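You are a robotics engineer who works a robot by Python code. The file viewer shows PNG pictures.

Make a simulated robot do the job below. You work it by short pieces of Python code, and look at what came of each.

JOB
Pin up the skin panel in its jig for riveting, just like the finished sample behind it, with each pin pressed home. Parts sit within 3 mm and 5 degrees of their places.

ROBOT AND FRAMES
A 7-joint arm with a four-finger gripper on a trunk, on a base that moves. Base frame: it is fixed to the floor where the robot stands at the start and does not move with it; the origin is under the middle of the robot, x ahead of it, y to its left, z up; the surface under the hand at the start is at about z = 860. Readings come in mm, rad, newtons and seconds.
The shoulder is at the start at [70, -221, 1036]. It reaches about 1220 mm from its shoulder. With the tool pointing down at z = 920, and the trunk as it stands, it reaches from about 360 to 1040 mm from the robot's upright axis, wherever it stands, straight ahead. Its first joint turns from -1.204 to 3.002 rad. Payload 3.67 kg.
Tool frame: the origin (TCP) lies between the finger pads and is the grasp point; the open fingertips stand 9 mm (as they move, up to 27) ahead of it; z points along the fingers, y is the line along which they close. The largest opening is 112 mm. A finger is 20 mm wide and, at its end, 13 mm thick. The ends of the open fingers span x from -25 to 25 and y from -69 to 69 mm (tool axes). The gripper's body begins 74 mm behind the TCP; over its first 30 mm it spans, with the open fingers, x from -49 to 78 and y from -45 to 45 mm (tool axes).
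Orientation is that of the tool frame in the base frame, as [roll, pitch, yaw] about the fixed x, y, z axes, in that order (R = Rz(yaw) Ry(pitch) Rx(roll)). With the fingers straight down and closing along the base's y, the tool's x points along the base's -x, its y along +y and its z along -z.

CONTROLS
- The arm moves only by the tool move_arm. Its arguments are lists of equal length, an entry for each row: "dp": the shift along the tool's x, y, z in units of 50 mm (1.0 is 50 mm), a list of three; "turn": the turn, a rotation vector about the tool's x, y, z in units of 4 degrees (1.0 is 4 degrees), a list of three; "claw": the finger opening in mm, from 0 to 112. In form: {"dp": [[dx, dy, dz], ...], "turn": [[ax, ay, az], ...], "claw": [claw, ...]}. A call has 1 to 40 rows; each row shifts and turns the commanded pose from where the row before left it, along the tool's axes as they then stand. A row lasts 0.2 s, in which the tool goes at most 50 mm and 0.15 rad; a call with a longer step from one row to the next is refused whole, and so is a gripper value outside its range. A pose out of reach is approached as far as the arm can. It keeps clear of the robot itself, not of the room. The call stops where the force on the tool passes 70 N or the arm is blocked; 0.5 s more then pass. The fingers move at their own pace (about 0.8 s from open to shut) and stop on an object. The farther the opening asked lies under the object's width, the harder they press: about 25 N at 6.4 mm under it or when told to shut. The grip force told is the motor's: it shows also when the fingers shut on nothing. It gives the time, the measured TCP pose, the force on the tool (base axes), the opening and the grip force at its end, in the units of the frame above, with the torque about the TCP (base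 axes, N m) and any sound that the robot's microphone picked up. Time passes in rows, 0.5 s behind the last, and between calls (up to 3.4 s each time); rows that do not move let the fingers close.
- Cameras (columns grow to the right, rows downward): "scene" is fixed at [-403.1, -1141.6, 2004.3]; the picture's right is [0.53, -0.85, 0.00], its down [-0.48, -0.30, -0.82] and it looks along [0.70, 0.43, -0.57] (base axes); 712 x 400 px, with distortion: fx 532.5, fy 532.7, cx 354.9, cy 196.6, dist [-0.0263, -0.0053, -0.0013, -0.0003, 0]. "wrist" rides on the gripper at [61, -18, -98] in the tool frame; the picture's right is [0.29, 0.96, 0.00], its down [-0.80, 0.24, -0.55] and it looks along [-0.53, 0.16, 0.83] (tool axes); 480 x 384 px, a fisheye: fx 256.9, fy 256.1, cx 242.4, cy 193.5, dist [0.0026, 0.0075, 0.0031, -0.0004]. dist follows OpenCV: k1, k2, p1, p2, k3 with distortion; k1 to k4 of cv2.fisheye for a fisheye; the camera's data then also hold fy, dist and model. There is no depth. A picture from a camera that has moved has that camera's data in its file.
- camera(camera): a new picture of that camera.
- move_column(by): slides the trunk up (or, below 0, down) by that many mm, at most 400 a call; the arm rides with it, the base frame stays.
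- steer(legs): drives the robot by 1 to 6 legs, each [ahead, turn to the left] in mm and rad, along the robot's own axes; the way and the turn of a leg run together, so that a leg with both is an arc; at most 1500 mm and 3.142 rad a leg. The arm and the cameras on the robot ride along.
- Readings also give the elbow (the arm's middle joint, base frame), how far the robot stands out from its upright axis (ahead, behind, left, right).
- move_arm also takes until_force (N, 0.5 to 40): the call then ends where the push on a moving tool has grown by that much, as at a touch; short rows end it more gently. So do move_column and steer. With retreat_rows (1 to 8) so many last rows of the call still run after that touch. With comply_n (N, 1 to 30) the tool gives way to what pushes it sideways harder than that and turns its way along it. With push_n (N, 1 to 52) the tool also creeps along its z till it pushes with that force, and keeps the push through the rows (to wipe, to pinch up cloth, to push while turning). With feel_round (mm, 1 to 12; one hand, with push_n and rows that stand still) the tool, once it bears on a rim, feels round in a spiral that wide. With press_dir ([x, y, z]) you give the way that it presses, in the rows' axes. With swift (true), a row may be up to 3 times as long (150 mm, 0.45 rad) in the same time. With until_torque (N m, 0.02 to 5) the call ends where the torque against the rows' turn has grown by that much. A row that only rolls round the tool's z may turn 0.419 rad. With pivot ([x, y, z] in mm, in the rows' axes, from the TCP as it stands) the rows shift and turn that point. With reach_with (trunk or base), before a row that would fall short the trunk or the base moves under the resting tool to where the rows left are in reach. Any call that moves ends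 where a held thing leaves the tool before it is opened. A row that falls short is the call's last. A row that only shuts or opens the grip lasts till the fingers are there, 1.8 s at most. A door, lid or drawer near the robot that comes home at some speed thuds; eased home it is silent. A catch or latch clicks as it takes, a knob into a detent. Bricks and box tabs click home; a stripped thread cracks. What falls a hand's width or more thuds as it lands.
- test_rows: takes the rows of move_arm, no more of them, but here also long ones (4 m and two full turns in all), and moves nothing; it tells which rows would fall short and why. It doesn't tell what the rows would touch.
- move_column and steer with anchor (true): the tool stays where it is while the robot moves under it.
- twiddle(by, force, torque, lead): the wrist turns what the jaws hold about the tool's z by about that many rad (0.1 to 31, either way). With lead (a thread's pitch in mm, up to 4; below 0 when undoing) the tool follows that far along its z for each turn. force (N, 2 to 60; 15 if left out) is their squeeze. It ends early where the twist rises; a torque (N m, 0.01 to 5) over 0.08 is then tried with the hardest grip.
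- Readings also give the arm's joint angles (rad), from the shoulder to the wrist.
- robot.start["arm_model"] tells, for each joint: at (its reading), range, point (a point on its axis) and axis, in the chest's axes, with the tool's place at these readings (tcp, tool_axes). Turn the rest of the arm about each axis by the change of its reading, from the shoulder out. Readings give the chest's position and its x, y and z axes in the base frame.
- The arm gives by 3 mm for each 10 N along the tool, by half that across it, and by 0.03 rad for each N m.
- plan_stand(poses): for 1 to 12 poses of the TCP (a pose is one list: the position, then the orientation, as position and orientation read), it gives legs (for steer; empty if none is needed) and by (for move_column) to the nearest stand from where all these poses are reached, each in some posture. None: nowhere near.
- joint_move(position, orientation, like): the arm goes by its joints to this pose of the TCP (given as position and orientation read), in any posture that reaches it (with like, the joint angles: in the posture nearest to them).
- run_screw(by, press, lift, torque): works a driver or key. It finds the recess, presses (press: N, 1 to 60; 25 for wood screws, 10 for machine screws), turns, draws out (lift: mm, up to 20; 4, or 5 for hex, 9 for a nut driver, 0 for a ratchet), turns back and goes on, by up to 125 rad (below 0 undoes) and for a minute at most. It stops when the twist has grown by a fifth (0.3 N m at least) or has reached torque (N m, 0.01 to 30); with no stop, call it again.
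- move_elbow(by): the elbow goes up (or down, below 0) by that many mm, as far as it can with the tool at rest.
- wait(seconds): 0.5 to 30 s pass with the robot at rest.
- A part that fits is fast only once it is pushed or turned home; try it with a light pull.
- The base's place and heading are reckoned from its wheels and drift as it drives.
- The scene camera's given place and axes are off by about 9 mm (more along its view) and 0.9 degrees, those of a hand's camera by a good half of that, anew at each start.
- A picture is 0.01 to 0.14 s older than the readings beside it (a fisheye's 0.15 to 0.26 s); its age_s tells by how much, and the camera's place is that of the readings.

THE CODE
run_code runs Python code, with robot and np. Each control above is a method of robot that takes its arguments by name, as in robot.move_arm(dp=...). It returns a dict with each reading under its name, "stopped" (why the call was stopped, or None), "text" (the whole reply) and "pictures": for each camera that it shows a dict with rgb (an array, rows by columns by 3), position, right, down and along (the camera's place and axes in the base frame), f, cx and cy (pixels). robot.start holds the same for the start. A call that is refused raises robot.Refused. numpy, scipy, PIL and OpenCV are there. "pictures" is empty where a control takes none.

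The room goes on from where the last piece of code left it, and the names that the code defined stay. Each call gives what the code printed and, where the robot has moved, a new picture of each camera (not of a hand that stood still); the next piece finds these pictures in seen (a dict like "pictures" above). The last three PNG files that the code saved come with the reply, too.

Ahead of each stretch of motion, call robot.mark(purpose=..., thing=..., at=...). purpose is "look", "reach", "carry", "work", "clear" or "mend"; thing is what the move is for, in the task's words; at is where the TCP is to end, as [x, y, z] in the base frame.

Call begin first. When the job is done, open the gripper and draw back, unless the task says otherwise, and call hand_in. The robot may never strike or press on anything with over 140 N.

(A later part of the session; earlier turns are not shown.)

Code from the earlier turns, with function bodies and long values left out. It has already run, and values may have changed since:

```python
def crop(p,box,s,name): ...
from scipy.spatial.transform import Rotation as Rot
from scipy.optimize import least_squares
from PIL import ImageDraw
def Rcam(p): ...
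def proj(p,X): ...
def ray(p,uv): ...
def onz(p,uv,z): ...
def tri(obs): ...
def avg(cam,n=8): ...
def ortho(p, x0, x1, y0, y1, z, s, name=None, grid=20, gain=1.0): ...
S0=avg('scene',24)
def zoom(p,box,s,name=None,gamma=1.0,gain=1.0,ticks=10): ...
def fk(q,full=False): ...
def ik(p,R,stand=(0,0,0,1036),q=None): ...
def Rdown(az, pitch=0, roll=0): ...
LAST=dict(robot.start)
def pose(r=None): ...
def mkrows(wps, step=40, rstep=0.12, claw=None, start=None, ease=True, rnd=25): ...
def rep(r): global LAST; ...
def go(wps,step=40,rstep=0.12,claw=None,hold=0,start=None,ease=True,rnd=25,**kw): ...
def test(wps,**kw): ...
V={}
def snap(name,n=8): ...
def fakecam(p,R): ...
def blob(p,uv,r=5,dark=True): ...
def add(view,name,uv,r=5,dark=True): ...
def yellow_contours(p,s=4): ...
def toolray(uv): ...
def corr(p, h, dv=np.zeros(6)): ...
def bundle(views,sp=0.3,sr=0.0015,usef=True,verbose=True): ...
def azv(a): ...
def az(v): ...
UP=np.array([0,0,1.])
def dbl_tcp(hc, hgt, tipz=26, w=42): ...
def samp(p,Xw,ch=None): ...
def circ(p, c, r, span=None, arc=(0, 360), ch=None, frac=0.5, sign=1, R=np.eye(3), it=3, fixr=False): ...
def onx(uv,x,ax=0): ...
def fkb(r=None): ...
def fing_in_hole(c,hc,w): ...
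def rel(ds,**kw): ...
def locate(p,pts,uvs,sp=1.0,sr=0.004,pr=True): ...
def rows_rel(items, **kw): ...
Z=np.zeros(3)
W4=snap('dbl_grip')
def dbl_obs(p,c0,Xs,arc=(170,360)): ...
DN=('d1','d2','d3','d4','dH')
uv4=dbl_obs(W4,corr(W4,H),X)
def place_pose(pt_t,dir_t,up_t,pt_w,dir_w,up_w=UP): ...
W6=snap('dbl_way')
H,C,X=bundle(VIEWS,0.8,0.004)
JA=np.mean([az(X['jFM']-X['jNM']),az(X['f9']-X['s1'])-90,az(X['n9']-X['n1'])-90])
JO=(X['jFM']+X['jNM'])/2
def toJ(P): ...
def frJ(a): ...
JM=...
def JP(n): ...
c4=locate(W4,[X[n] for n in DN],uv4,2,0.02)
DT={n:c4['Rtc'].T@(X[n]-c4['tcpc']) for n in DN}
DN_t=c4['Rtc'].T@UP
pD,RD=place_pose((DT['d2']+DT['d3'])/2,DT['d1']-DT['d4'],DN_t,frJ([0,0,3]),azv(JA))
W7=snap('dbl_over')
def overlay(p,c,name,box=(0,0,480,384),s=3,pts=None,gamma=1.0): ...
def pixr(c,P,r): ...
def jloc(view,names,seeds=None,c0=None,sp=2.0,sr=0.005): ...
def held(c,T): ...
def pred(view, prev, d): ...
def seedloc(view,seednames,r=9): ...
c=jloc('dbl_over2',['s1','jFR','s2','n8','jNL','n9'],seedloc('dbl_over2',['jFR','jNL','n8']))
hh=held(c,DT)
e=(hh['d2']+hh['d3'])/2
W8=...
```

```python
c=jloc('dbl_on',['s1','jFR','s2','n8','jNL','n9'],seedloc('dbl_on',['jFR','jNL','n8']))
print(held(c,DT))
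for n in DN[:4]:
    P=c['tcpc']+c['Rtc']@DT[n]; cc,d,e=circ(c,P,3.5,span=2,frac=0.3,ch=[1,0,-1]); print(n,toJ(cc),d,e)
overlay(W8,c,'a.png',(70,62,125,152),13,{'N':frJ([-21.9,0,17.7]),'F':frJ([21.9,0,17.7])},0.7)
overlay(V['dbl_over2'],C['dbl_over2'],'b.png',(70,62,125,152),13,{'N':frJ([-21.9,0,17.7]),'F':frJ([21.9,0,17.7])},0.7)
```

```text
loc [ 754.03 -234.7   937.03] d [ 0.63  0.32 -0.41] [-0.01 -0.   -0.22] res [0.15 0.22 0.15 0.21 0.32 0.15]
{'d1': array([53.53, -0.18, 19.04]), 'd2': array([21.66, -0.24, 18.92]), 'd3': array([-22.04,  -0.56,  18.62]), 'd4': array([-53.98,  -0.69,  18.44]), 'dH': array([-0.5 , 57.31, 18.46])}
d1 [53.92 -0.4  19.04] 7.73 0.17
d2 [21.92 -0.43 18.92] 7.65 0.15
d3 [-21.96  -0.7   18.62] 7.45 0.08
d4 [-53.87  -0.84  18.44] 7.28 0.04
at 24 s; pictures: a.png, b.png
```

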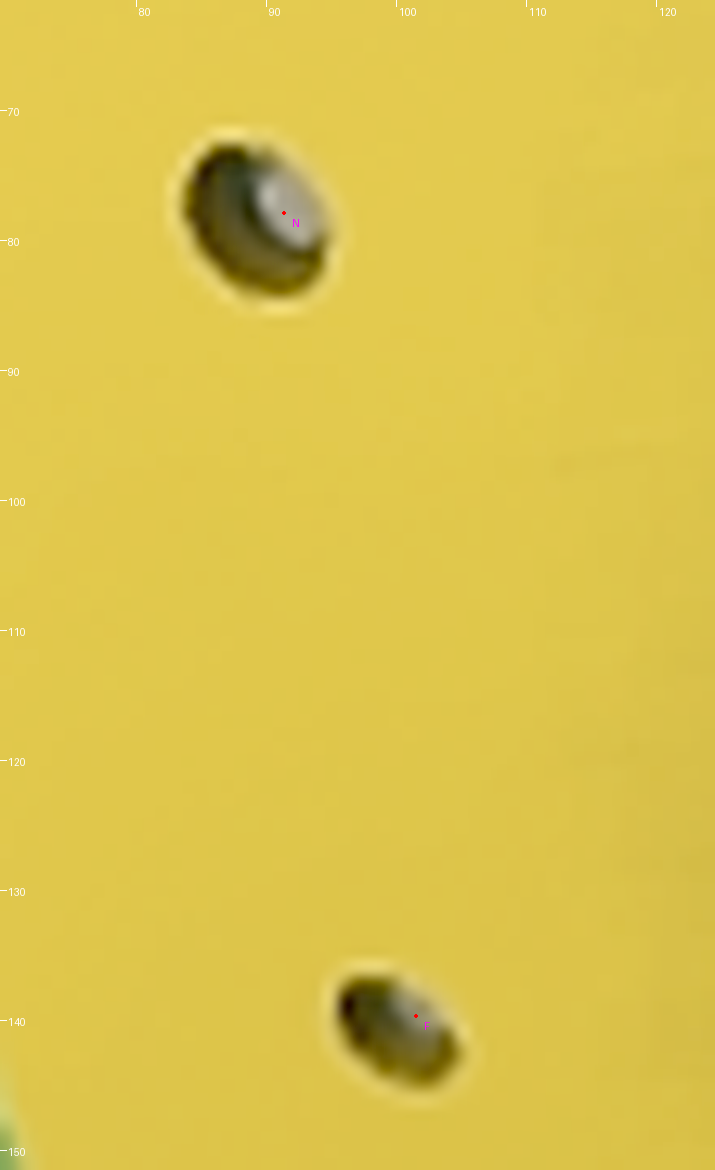

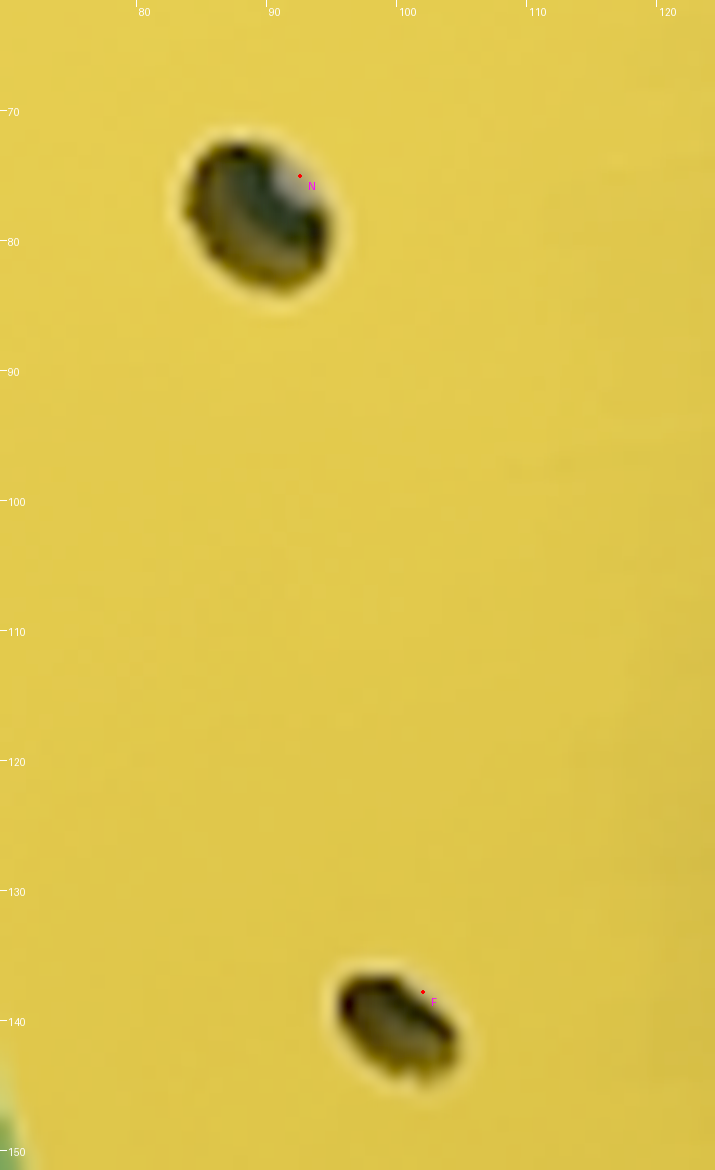

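```python
eu=azv(JA+90); ev=azv(JA)
rel([eu*0.7+ev*0.2,-UP*12],step=1.5,rnd=0.2,ease=False,until_force=6)
W9=snap('dbl_on2')
c=jloc('dbl_on2',['s1','jFR','s2','n8','jNL','n9'],seedloc('dbl_on2',['jFR','jNL','n8']))
print(held(c,DT))
overlay(W9,c,'a.png')
overlay(W9,c,'b.png',(55,52,125,172),10,{'N':frJ([-21.9,0,17.7]),'F':frJ([21.9,0,17.7])},0.7)
```

```text
t 26.4 p [753.9, -233.1, 929.7] o [-3.137, 0.353, 2.761] F [1.1, 1.0, -1.0] T [0.04, -0.02, 0.04] w 35.5 g 21.8 stop stopped in row 9: the force on the tool changed by as much as was asked; the commanded pose now lies on the row's line, as far along as the tool got 
  q [2.642, -0.244, -0.152, 1.951, 0.367, -0.405, 0.094] ["joints allow a turn about the tool's z of: [0.0, -4.363]", "stopped in row 9: the force on the tool changed by as much as was asked; the commanded pose now lies on the row's line, as far along as the tool got"]
loc [ 755.07 -234.97  928.87] d [ 0.78 -1.17 -1.28] [ 0.15 -0.01 -0.15] res [0.16 0.19 0.2  0.29 0.39 0.11]
{'d1': array([53.81, -0.38, 10.45]), 'd2': array([21.94, -0.18, 10.42]), 'd3': array([-21.76,  -0.13,  10.26]), 'd4': array([-53.71,   0.02,  10.18]), 'dH': array([ 0.26, 57.56, 10.23])}
at 26 s; pictures: scene, wrist, a.png, b.png
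```

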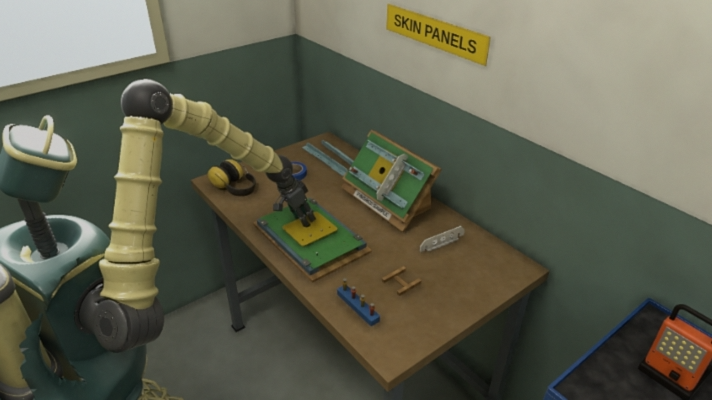

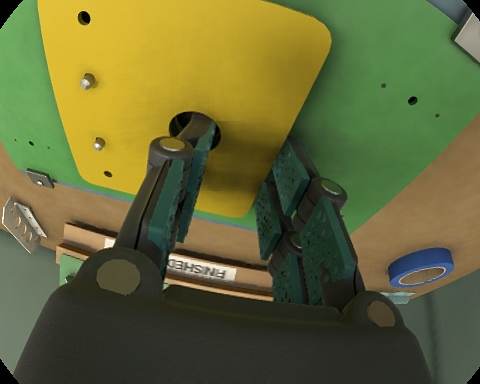

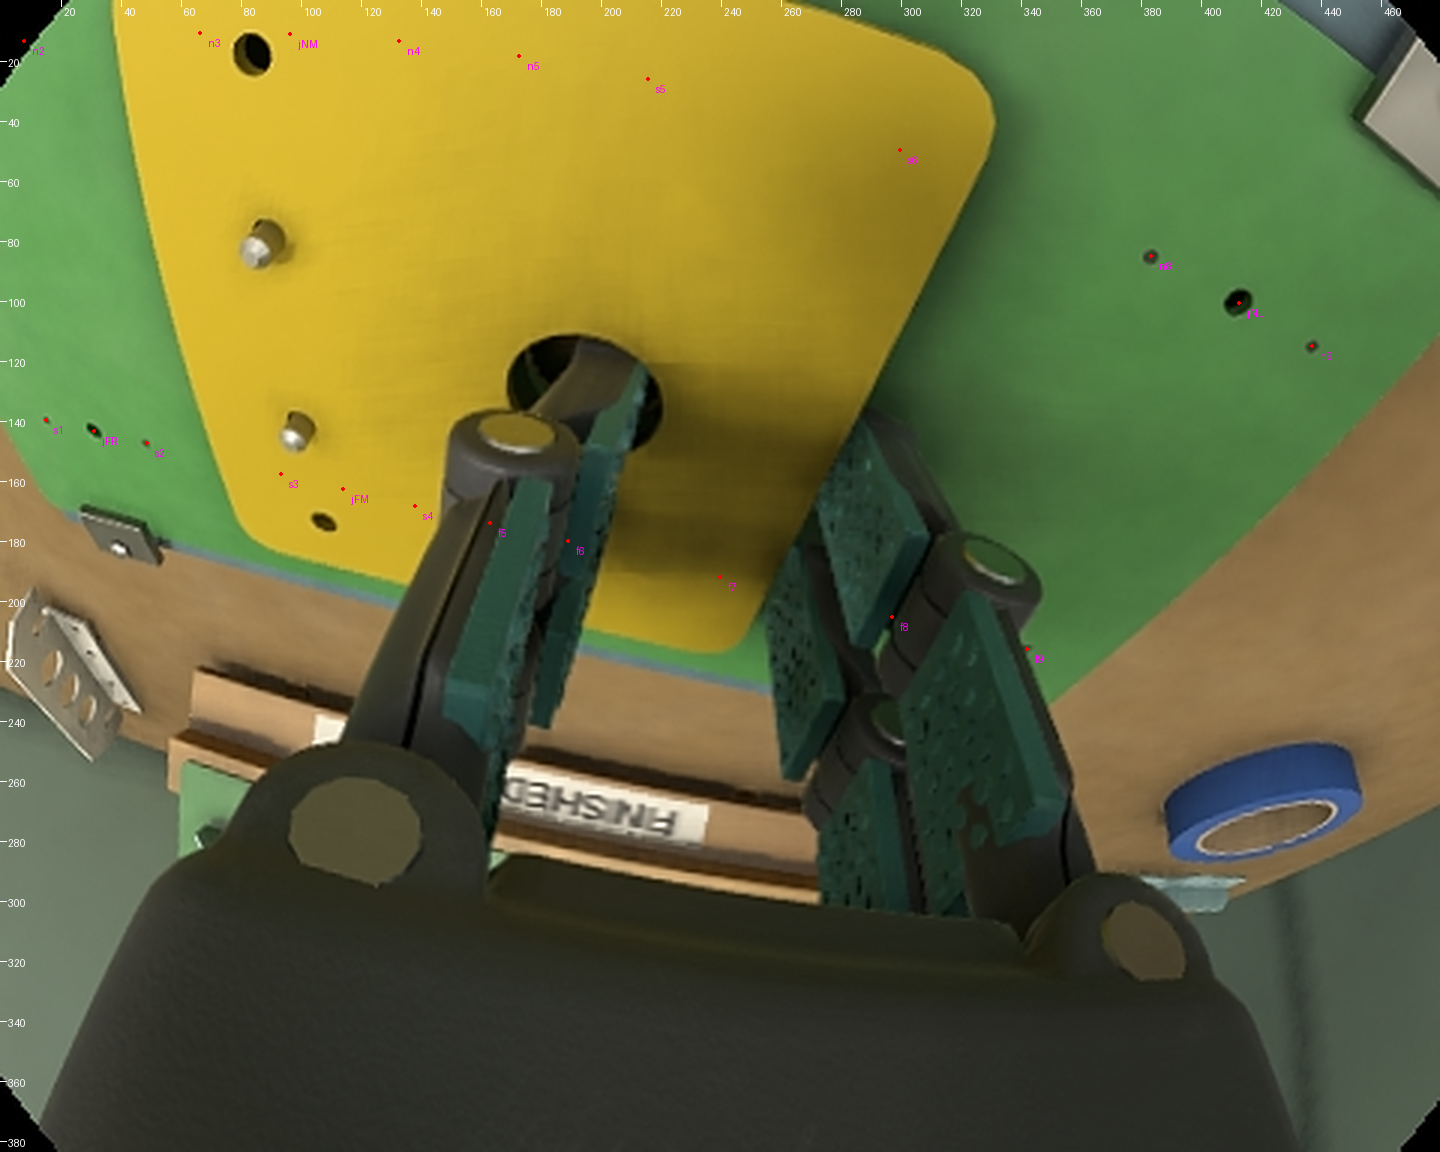

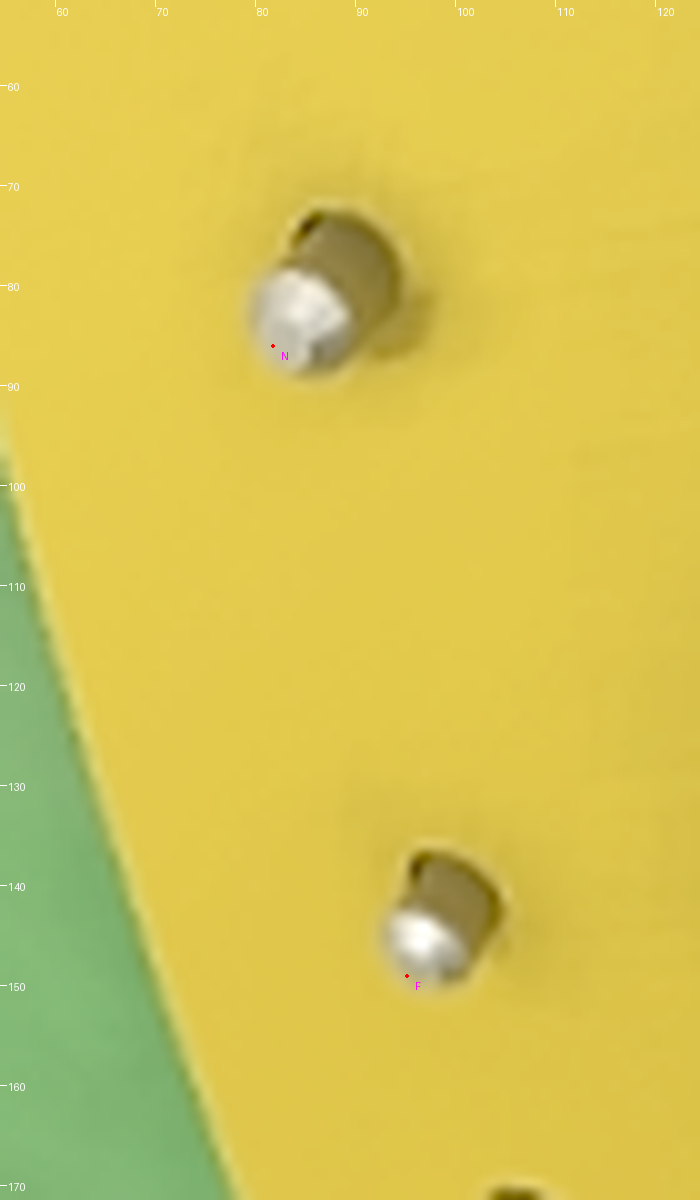

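```python
robot.mark(purpose='clear',thing='doubler',at=(pose()[0]+UP*40).tolist())
rows_rel([(Z,41),(Z,41),(UP*4,41),(UP*8,41),(UP*14,41),(UP*14,41)])
W10=snap('dbl_done')
c=jloc('dbl_done',['s1','jFR','s2','n8','jNL','n9'],seedloc('dbl_done',['jFR','jNL','n8']))
overlay(W10,c,'a.png')
for P,r_ in [((-53.7,0,3),3.5),((53.7,0,3),3.5)]:
    cc,d,e=circ(c,frJ(P),r_,span=2.5,frac=0.3); print(toJ(cc),d,e)
cc,d,e=circ(c,frJ((0,57.5,3)),14,span=3,frac=0.3); print(toJ(cc),d,e)
```

```text
t 28.3 p [753.0, -233.6, 968.4] o [-3.135, 0.354, 2.76] F [0.0, 0.9, 0.9] T [-0.02, -0.02, 0.01] w 40.9 g 0.0 stop None 
  q [2.697, -0.253, -0.162, 1.936, 0.353, -0.478, 0.103] ["joints allow a turn about the tool's z of: [0.0, -4.363]"]
loc [ 753.29 -234.55  964.23] d [ 2.11  0.42 -5.57] [ 0.11 -0.06 -0.15] res [0.24 0.33 0.22 0.18 0.33 0.18]
[-53.77  -0.17   3.  ] 7.42 0.15
[53.79 -0.2   3.  ] 7.07 0.03
[ 0.24 57.57  3.  ] 27.83 0.07
at 28 s; pictures: scene, wrist, a.png
```

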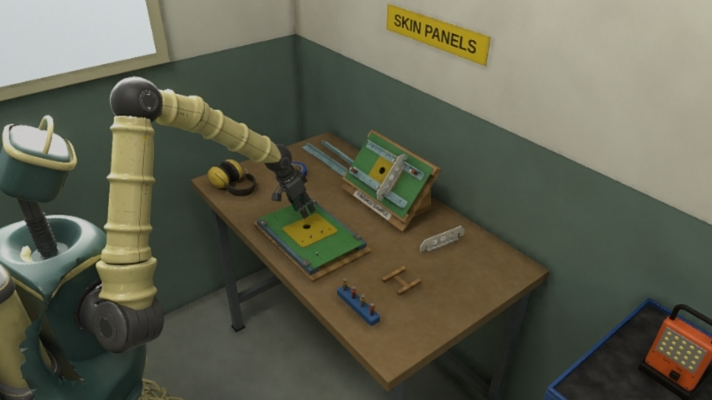

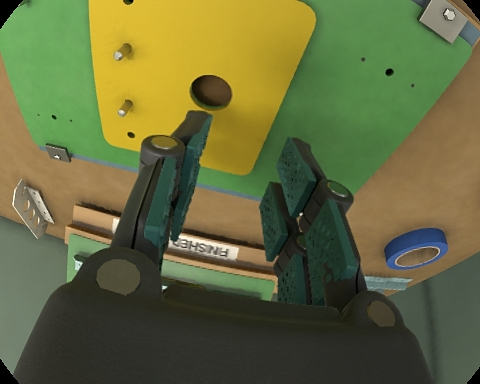

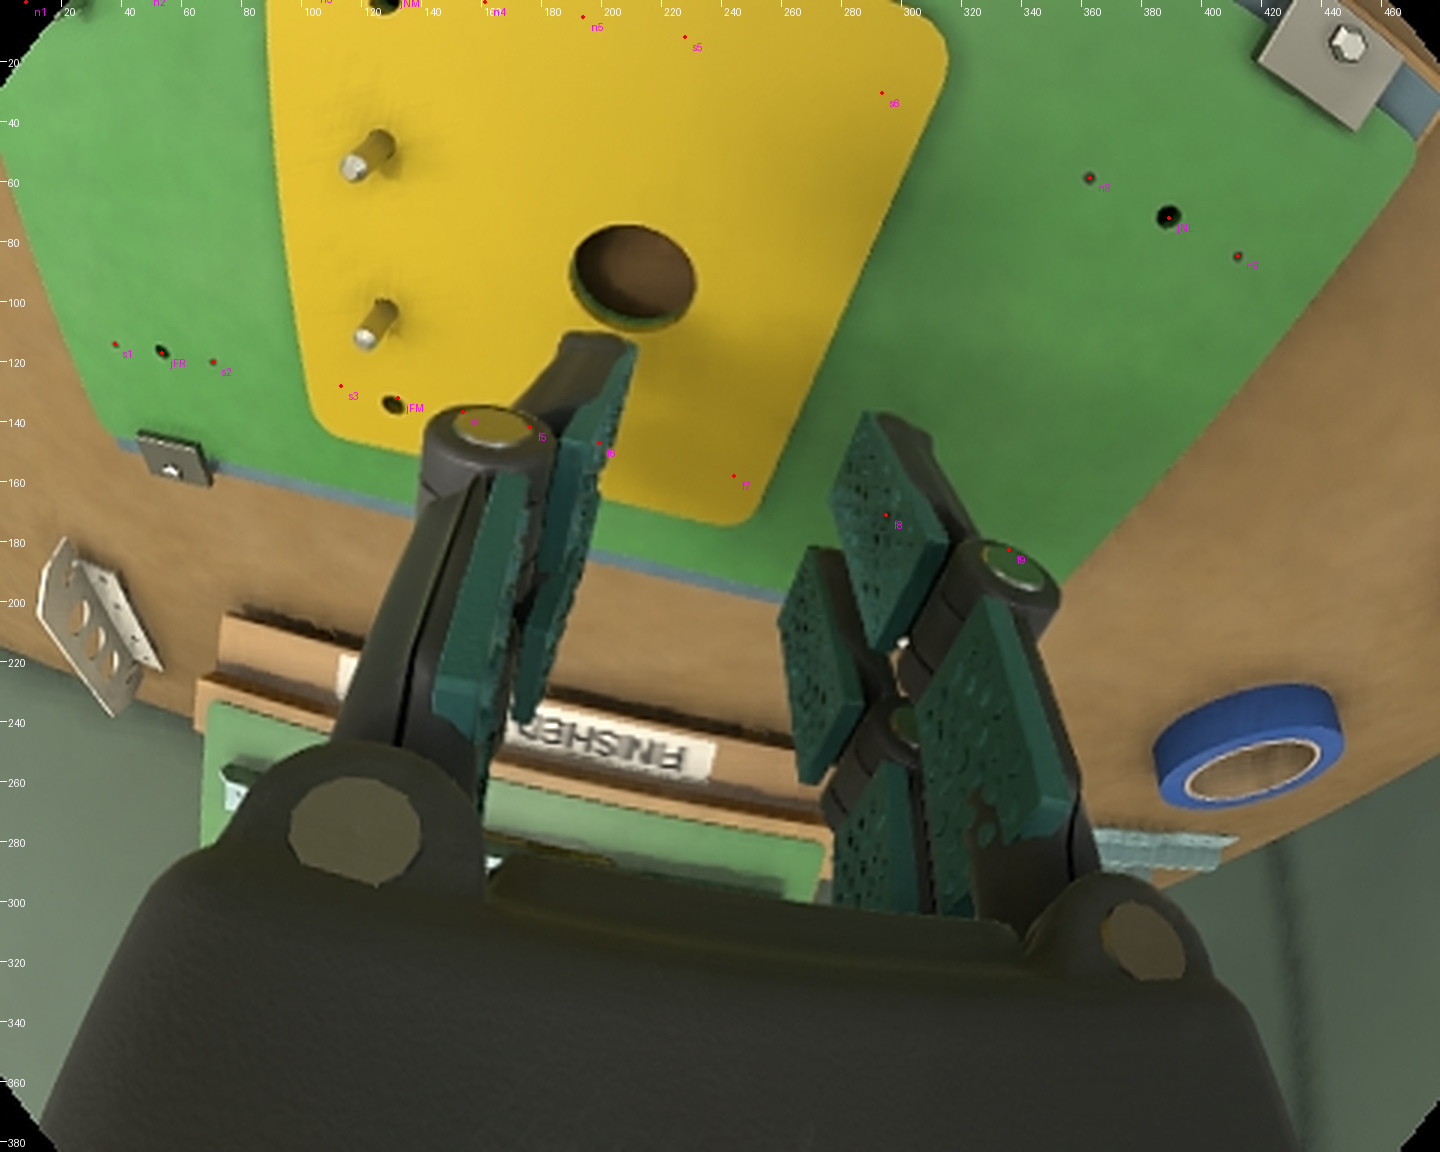

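```python
S2=avg('scene',16)
spts=[(X['d1'],(398.7,263.3)),(X['d2'],(405.4,268.8)),(X['d3'],(415.2,276.7)),(X['d4'],(422.4,282.4)),(X['dH'],blob(S0,(396.2,280.6),8))]
spts+=[(X['jH'],blob(S0,(306.3,227),7)),(JP('jFM'),blob(S0,(329.1,229.4),2.5)),(JP('jNM'),blob(S0,(302.3,241.5),2.5)),(X['sm2'],blob(S0,(399.8,200.3),2.5)),(X['clFR'],(357.9,236))]
def scorr(p,d):
    M=Rot.from_rotvec(d[3:]).as_matrix()@Rcam(p); c=dict(p); c.update(position=p['position']+d[:3],right=M[:,0],down=M[:,1],along=M[:,2]); return c
PP=np.array([a for a,b in spts]); UU=np.array([b for a,b in spts])
s=least_squares(lambda d:np.r_[(proj(scorr(S0,d),PP)-UU).ravel()/.3,d[:3]/9,d[3:]/.015],np.zeros(6),x_scale=[1,1,1,.001,.001,.001]); SD=s.x
print(SD,np.linalg.norm(proj(scorr(S0,SD),PP)-UU,axis=1))
SC=scorr(S2,SD)
ortho(SC,950,1350,-300,180,863,2.5,'a.png',20,1.5)
zoom(W6,(355,262,455,305),14,'b.png')
zoom(SC,(295,130,365,190),16,'c.png',0.9,1.4,5)
```

```text
[ 0.2   9.52 -5.05 -0.   -0.01 -0.01] [0.31 0.16 0.22 0.16 0.07 0.18 0.13 0.24 0.46 0.18]
at 28 s; pictures: a.png, b.png, c.png
```

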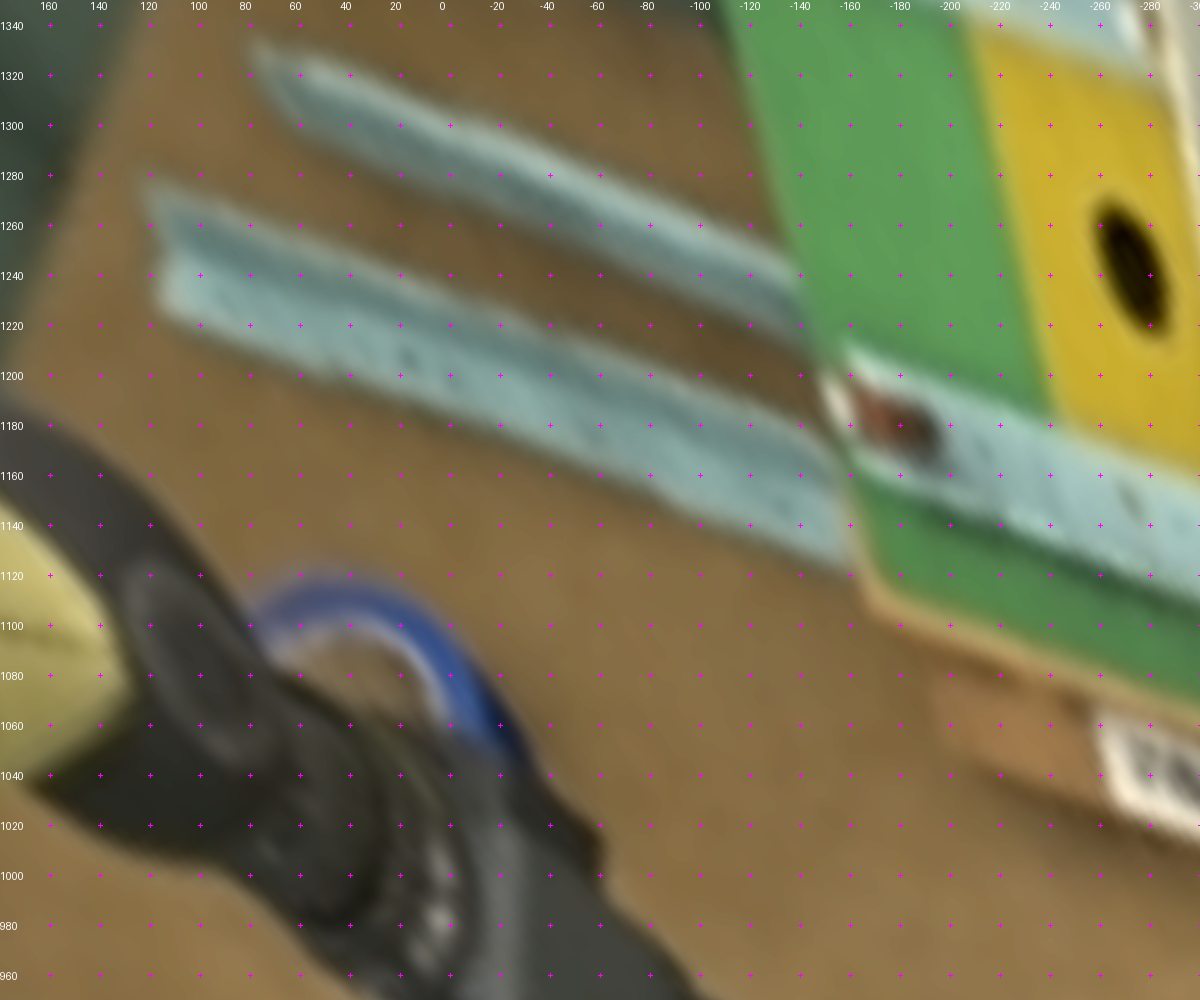

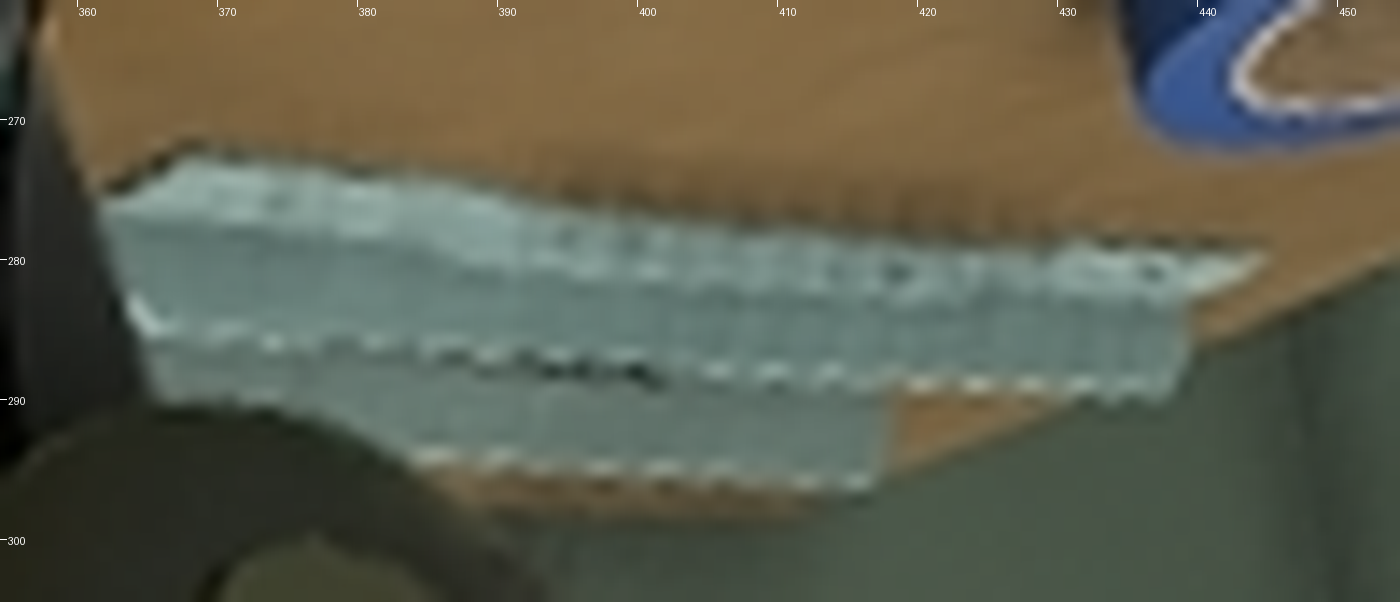

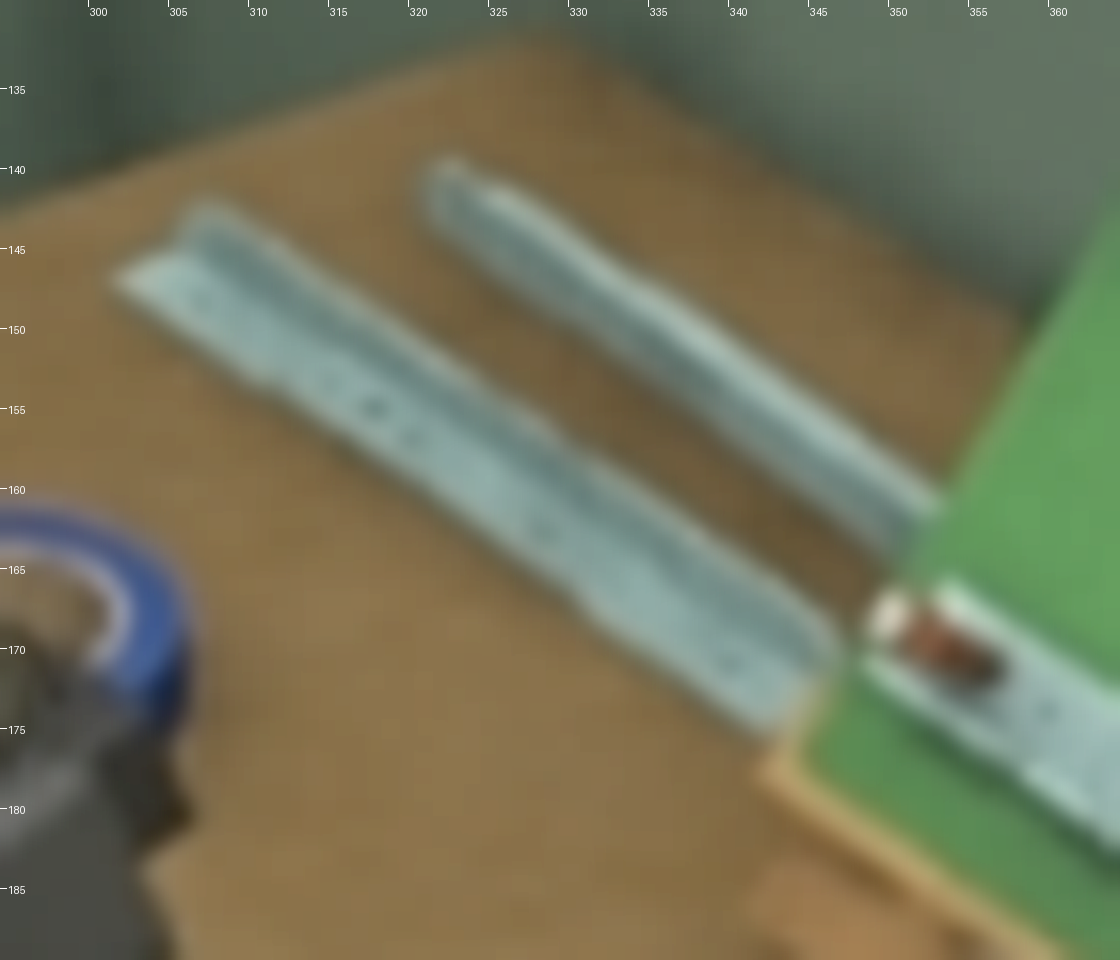

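```python
K={'B':([1243,-77,895],67),'Bh':([1243,-77,960],67),'Bpl':([669,-252,925],69),'Bplh':([669,-252,965],69),'NM':([669,-293,950],69),'NM2':([669,-293,950],-21),'NL':([724,-146,950],-21),'rack':([515,-640,920],-21),'rack2':([565,-520,920],69),'frame':([930,-675,900],-25)}
for hd,dist,zc in [(0.0,215,1140),(0.3,185,1140),(0.45,160,1140),(0.6,135,1140),(0.6,135,1036)]:
    st=(dist*np.cos(hd),dist*np.sin(hd),hd,zc)
    print(np.round(st,2), 'gap to edge',round(600-(0.94*st[0]-0.34*st[1])))
    for k,(p,a) in K.items():
        q,e=ik(p,Rdown(a),st); print('  ',k,q,round(e,1))
print(robot.plan_stand(poses=[list(map(float,p))+Rot.from_matrix(Rdown(a)).as_euler('xyz').tolist() for p,a in K.values()])['text'])
print(onz(SC,[(191,180),(388,387),(549,271),(328,132)],862)@azv(JA))
```

```text
[ 215.    0.    0. 1140.] gap to edge 398
   B [ 1.87 -0.16 -0.02  0.66  0.07 -1.2  -1.04] 0.0
   Bh [ 1.93 -0.16 -0.02  0.66  0.08 -1.27 -1.05] 0.0
   Bpl [ 2.74  0.29  0.04  2.49 -0.86 -0.37 -0.45] 3.3
   Bplh [ 2.85  0.24  0.02  2.49 -0.6  -0.42 -0.7 ] 1.1
   NM [ 2.82  0.21 -0.11  2.49 -0.51 -0.35 -0.9 ] 0.0
   NM2 [ 2.78 -0.04 -0.22  2.49  0.36 -0.33 -0.17] 0.0
   NL [ 2.77 -0.27  0.06  2.37  0.56 -0.44  0.  ] 0.0
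   rack [ 2.91  0.45 -1.01  2.3  -0.09 -0.35 -0.61] 0.0
   rack2 [ 2.95  0.43 -0.74  2.45 -0.6  -0.31 -1.45] 0.0
   frame [ 2.32  0.41 -0.48  1.48  0.14 -0.78 -0.28] 0.0
[ 176.74   54.67    0.3  1140.  ] gap to edge 452
   B [ 1.98  0.22 -0.09  0.88 -0.01 -1.09 -1.1 ] 0.0
   Bh [ 2.05  0.22 -0.1   0.87 -0.01 -1.16 -1.1 ] 0.0
   Bpl [ 2.95  0.46 -0.5   2.49 -0.86 -0.39 -0.69] 8.9
   Bplh [ 2.95  0.25 -0.56  2.49 -0.29 -0.38 -1.23] 6.7
   NM [ 2.95  0.31 -0.65  2.48 -0.38 -0.34 -1.24] 0.0
   NM2 [ 2.83  0.17 -0.7   2.48  0.24 -0.32 -0.28] 0.0
   NL [ 2.74 -0.02 -0.37  2.43  0.45 -0.37 -0.09] 0.0
   rack [ 2.95  0.55 -1.47  2.14  0.32 -0.46 -1.11] 0.0
   rack2 [ 2.95  0.45 -1.25  2.33  0.16 -0.33 -2.33] 0.0
   frame [ 2.48  0.73 -0.78  1.36  0.07 -0.84 -0.33] 0.0
[ 144.07   69.59    0.45 1140.  ] gap to edge 488
   B [ 1.99  0.4  -0.15  0.85 -0.02 -1.1  -1.14] 0.0
   Bh [ 2.06  0.39 -0.17  0.85 -0.03 -1.17 -1.13] 0.0
   Bpl [ 2.95  0.39 -0.78  2.48 -0.47 -0.28 -1.14] 0.0
   Bplh [ 2.95  0.25 -0.81  2.47 -0.07 -0.36 -1.53] 0.0
   NM [ 2.95  0.32 -0.9   2.44 -0.12 -0.34 -1.58] 0.0
   NM2 [ 2.87  0.26 -0.92  2.44  0.21 -0.34 -0.32] 0.0
   NL [ 2.75  0.09 -0.58  2.42  0.4  -0.38 -0.13] 0.0
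   rack [ 2.95  0.62 -1.66  2.05  0.49 -0.54 -1.26] 0.0
   rack2 [ 2.95  0.5  -1.45  2.26  0.36 -0.4  -2.55] 0.0
   frame [ 2.59  0.87 -0.96  1.26  0.07 -0.89 -0.35] 0.0
[ 111.42   76.23    0.6  1140.  ] gap to edge 521
   B [ 2.    0.58 -0.21  0.8  -0.03 -1.13 -1.17] 0.0
   Bh [ 2.08  0.57 -0.24  0.8  -0.05 -1.2  -1.16] 0.0
   Bpl [ 2.95  0.39 -1.01  2.43 -0.12 -0.28 -1.55] 0.0
   Bplh [ 2.95  0.28 -1.04  2.42  0.08 -0.38 -1.74] 0.0
   NM [ 2.95  0.34 -1.12  2.38  0.08 -0.37 -1.82] 0.0
   NM2 [ 2.91  0.33 -1.12  2.38  0.19 -0.37 -0.36] 0.0
   NL [ 2.77  0.18 -0.78  2.39  0.37 -0.39 -0.17] 0.0
   rack [ 2.95  0.7  -1.86  1.97  0.65 -0.64 -1.39] 0.0
   rack2 [ 2.95  0.56 -1.64  2.18  0.53 -0.47 -2.72] 0.0
   frame [ 2.72  0.99 -1.18  1.15  0.11 -0.95 -0.39] 0.0
[ 111.42   76.23    0.6  1036.  ] gap to edge 521
   B [ 2.12  0.56 -0.25  0.78 -0.06 -1.25 -1.16] 0.0
   Bh [ 2.17  0.55 -0.28  0.73 -0.06 -1.34 -1.16] 0.0
   Bpl [ 2.95  0.12 -1.09  2.4   0.22 -0.56 -1.88] 0.0
   Bplh [ 2.95  0.04 -1.12  2.37  0.26 -0.67 -1.93] 0.0
   NM [ 2.95  0.11 -1.19  2.34  0.23 -0.64 -1.98] 0.0
   NM2 [ 2.95  0.11 -1.19  2.34  0.23 -0.64 -0.41] 0.0
   NL [ 2.88  0.01 -0.86  2.34  0.32 -0.65 -0.13] 0.0
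   rack [ 2.95  0.55 -1.9   1.95  0.51 -0.79 -1.27] 0.0
   rack2 [ 2.95  0.38 -1.68  2.16  0.39 -0.67 -2.59] 0.0
   frame [ 2.83  0.9  -1.24  1.13  0.06 -1.08 -0.36] 0.0
legs: [[0.0, 0.541], [437.3, 0.0], [0.0, -0.541]]
by: -100.0
[ 612.33  601.82 1284.6  1280.76]
at 28 s; pictures: scene, wrist
```

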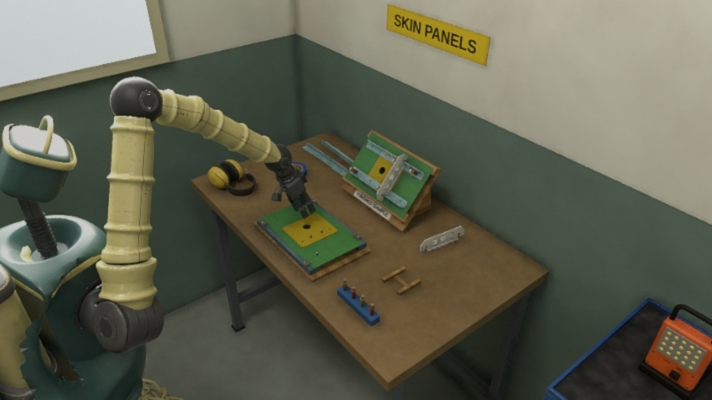

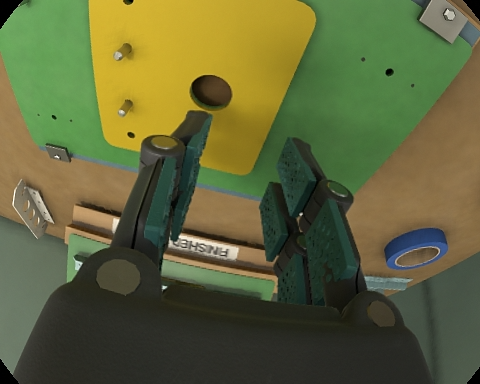

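```python
robot.mark(purpose='reach',thing='first stringer',at=[1197,-33,897])
rep(robot.steer(legs=[[115,0.5]],anchor=True)); print(LAST['text'])
W11=snap('after_drive')
overlay(W11,corr(W11,H),'a.png')
```

```text
t 33.3 p [753.8, -236.2, 970.0] o [3.139, 0.352, 2.76] F [-0.5, 0.5, -0.4] T [0.02, -0.01, -0.01] w 40.9 g 0.0 stop None 
  q [2.971, -0.007, -0.728, 2.396, 0.218, -0.278, -0.019] []
t: 33.3
position: [753.8, -236.2, 970.0]
orientation: [3.139, 0.352, 2.76]
force: [-0.5, 0.5, -0.4]
ft_torque: [0.02, -0.01, -0.01]
width: 40.9
grip_force: 0.0
joint angles: [2.971, -0.007, -0.728, 2.396, 0.218, -0.278, -0.019]
elbow: [390.3, -96.9, 1544.6]
trunk travel left (down, up): [-484.0, 356.0]
robot x, y, heading: [110.1, 26.5, 0.501]
stands out: [485.0, 280.0, 300.0, 584.0]
chest position: [111.3, 26.8, 1036.3]
chest axes: [[0.8782, 0.4783, -0.0001], [-0.4783, 0.8782, 0.0004], [0.0003, -0.0003, 1.0]]
at 33 s; pictures: scene, wrist, a.png
```

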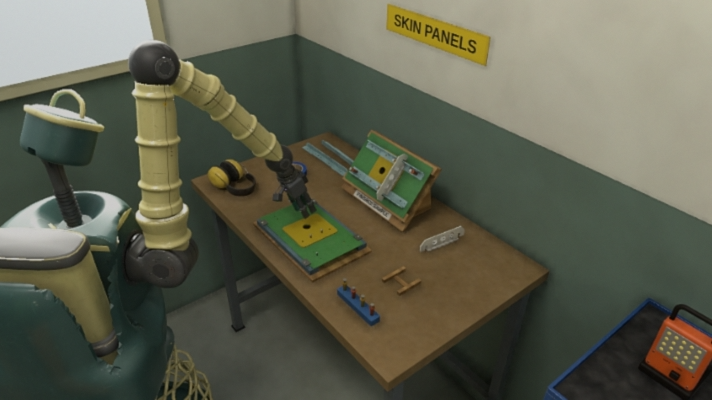

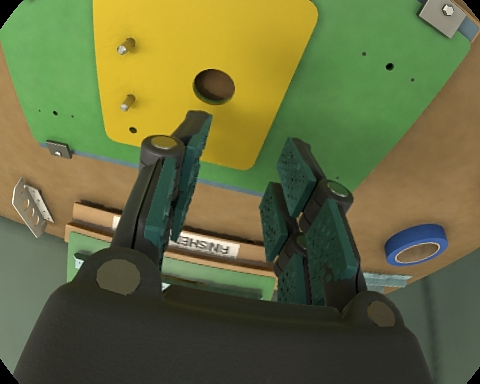

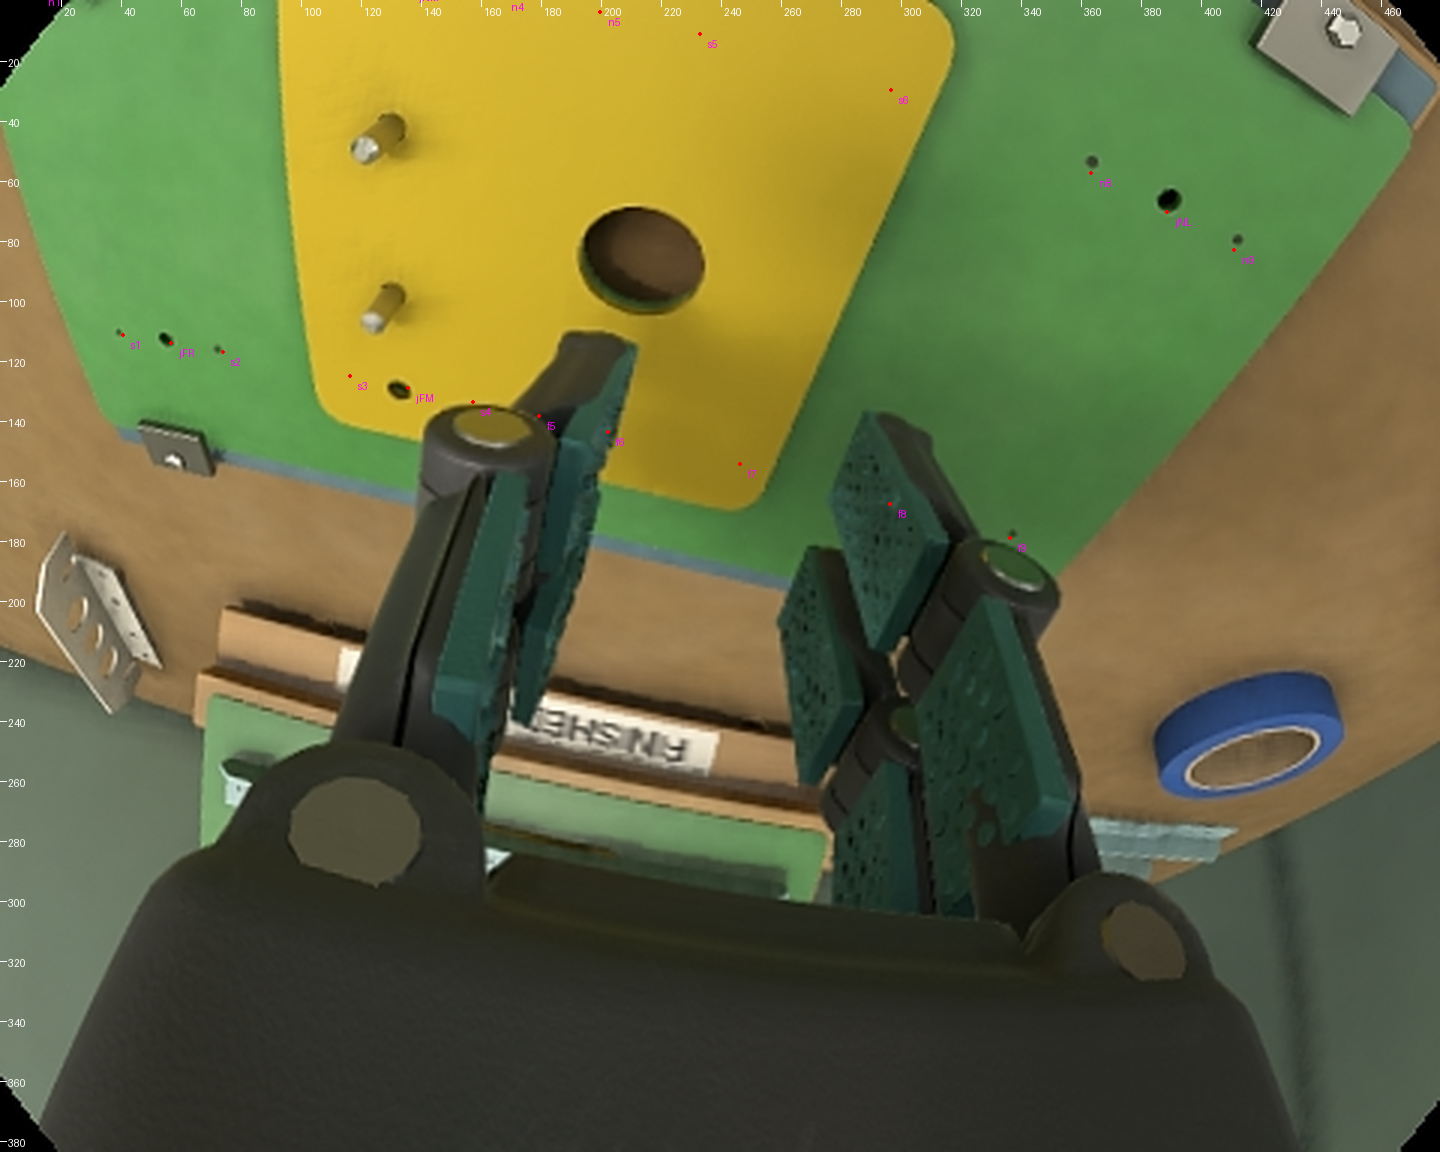

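```python
c=jloc('after_drive',['s1','jFR','s2','n8','jNL','n9'],seedloc('after_drive',['jFR','jNL','n8']))
A0=np.array([1197,-33,865.]); B0=np.array([1243,-77,865.])
pv=np.array([1150,-62,985.]); Rv=Rdown(50)
for o,a,sg in ((A0,-21,-1),(B0,-23,1)):
    print(proj(fakecam(pv,Rv),[o+azv(a)*14*sg+azv(a+90)*t for t in (-150,-119,-38,38,119,150)]).round().tolist())
r_=ray(SC,(370.5,130))[0]; t=(JO@eu+215-SC['position']@eu)/(r_@eu); print('sample top left',SC['position']+r_*t)
wp=[(pv,Rv,60)]
test(wp,step=45)
go(wp,step=45,hold=1)
W12=snap('str_way')
zoom(W12,(0,0,480,384),3,'a.png',ticks=20)
```

```text
loc [ 755.12 -236.5   968.15] d [ 2.55  0.06 -0.62] [ 0.05 -0.03 -0.24] res [0.11 0.21 0.2  0.17 0.34 0.15]
[[211.0, -5.0], [213.0, 31.0], [220.0, 123.0], [226.0, 194.0], [231.0, 250.0], [233.0, 266.0]]
[[114.0, -15.0], [115.0, 18.0], [126.0, 106.0], [140.0, 177.0], [155.0, 235.0], [161.0, 253.0]]
sample top left [1174.48 -254.01 1069.58]
12 every row is in reach
t 36.3 p [1149.4, -64.1, 983.5] o [3.14, 0.001, -2.265] F [0.3, -0.9, -0.3] T [0.0, 0.0, -0.01] w 59.9 g 0.0 stop None 
  q [2.349, 0.361, -0.197, 1.101, -0.112, -1.192, -0.731] ["joints allow a turn about the tool's z of: [4.189, -2.618]"]
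at 36 s; pictures: scene, wrist, a.png
```

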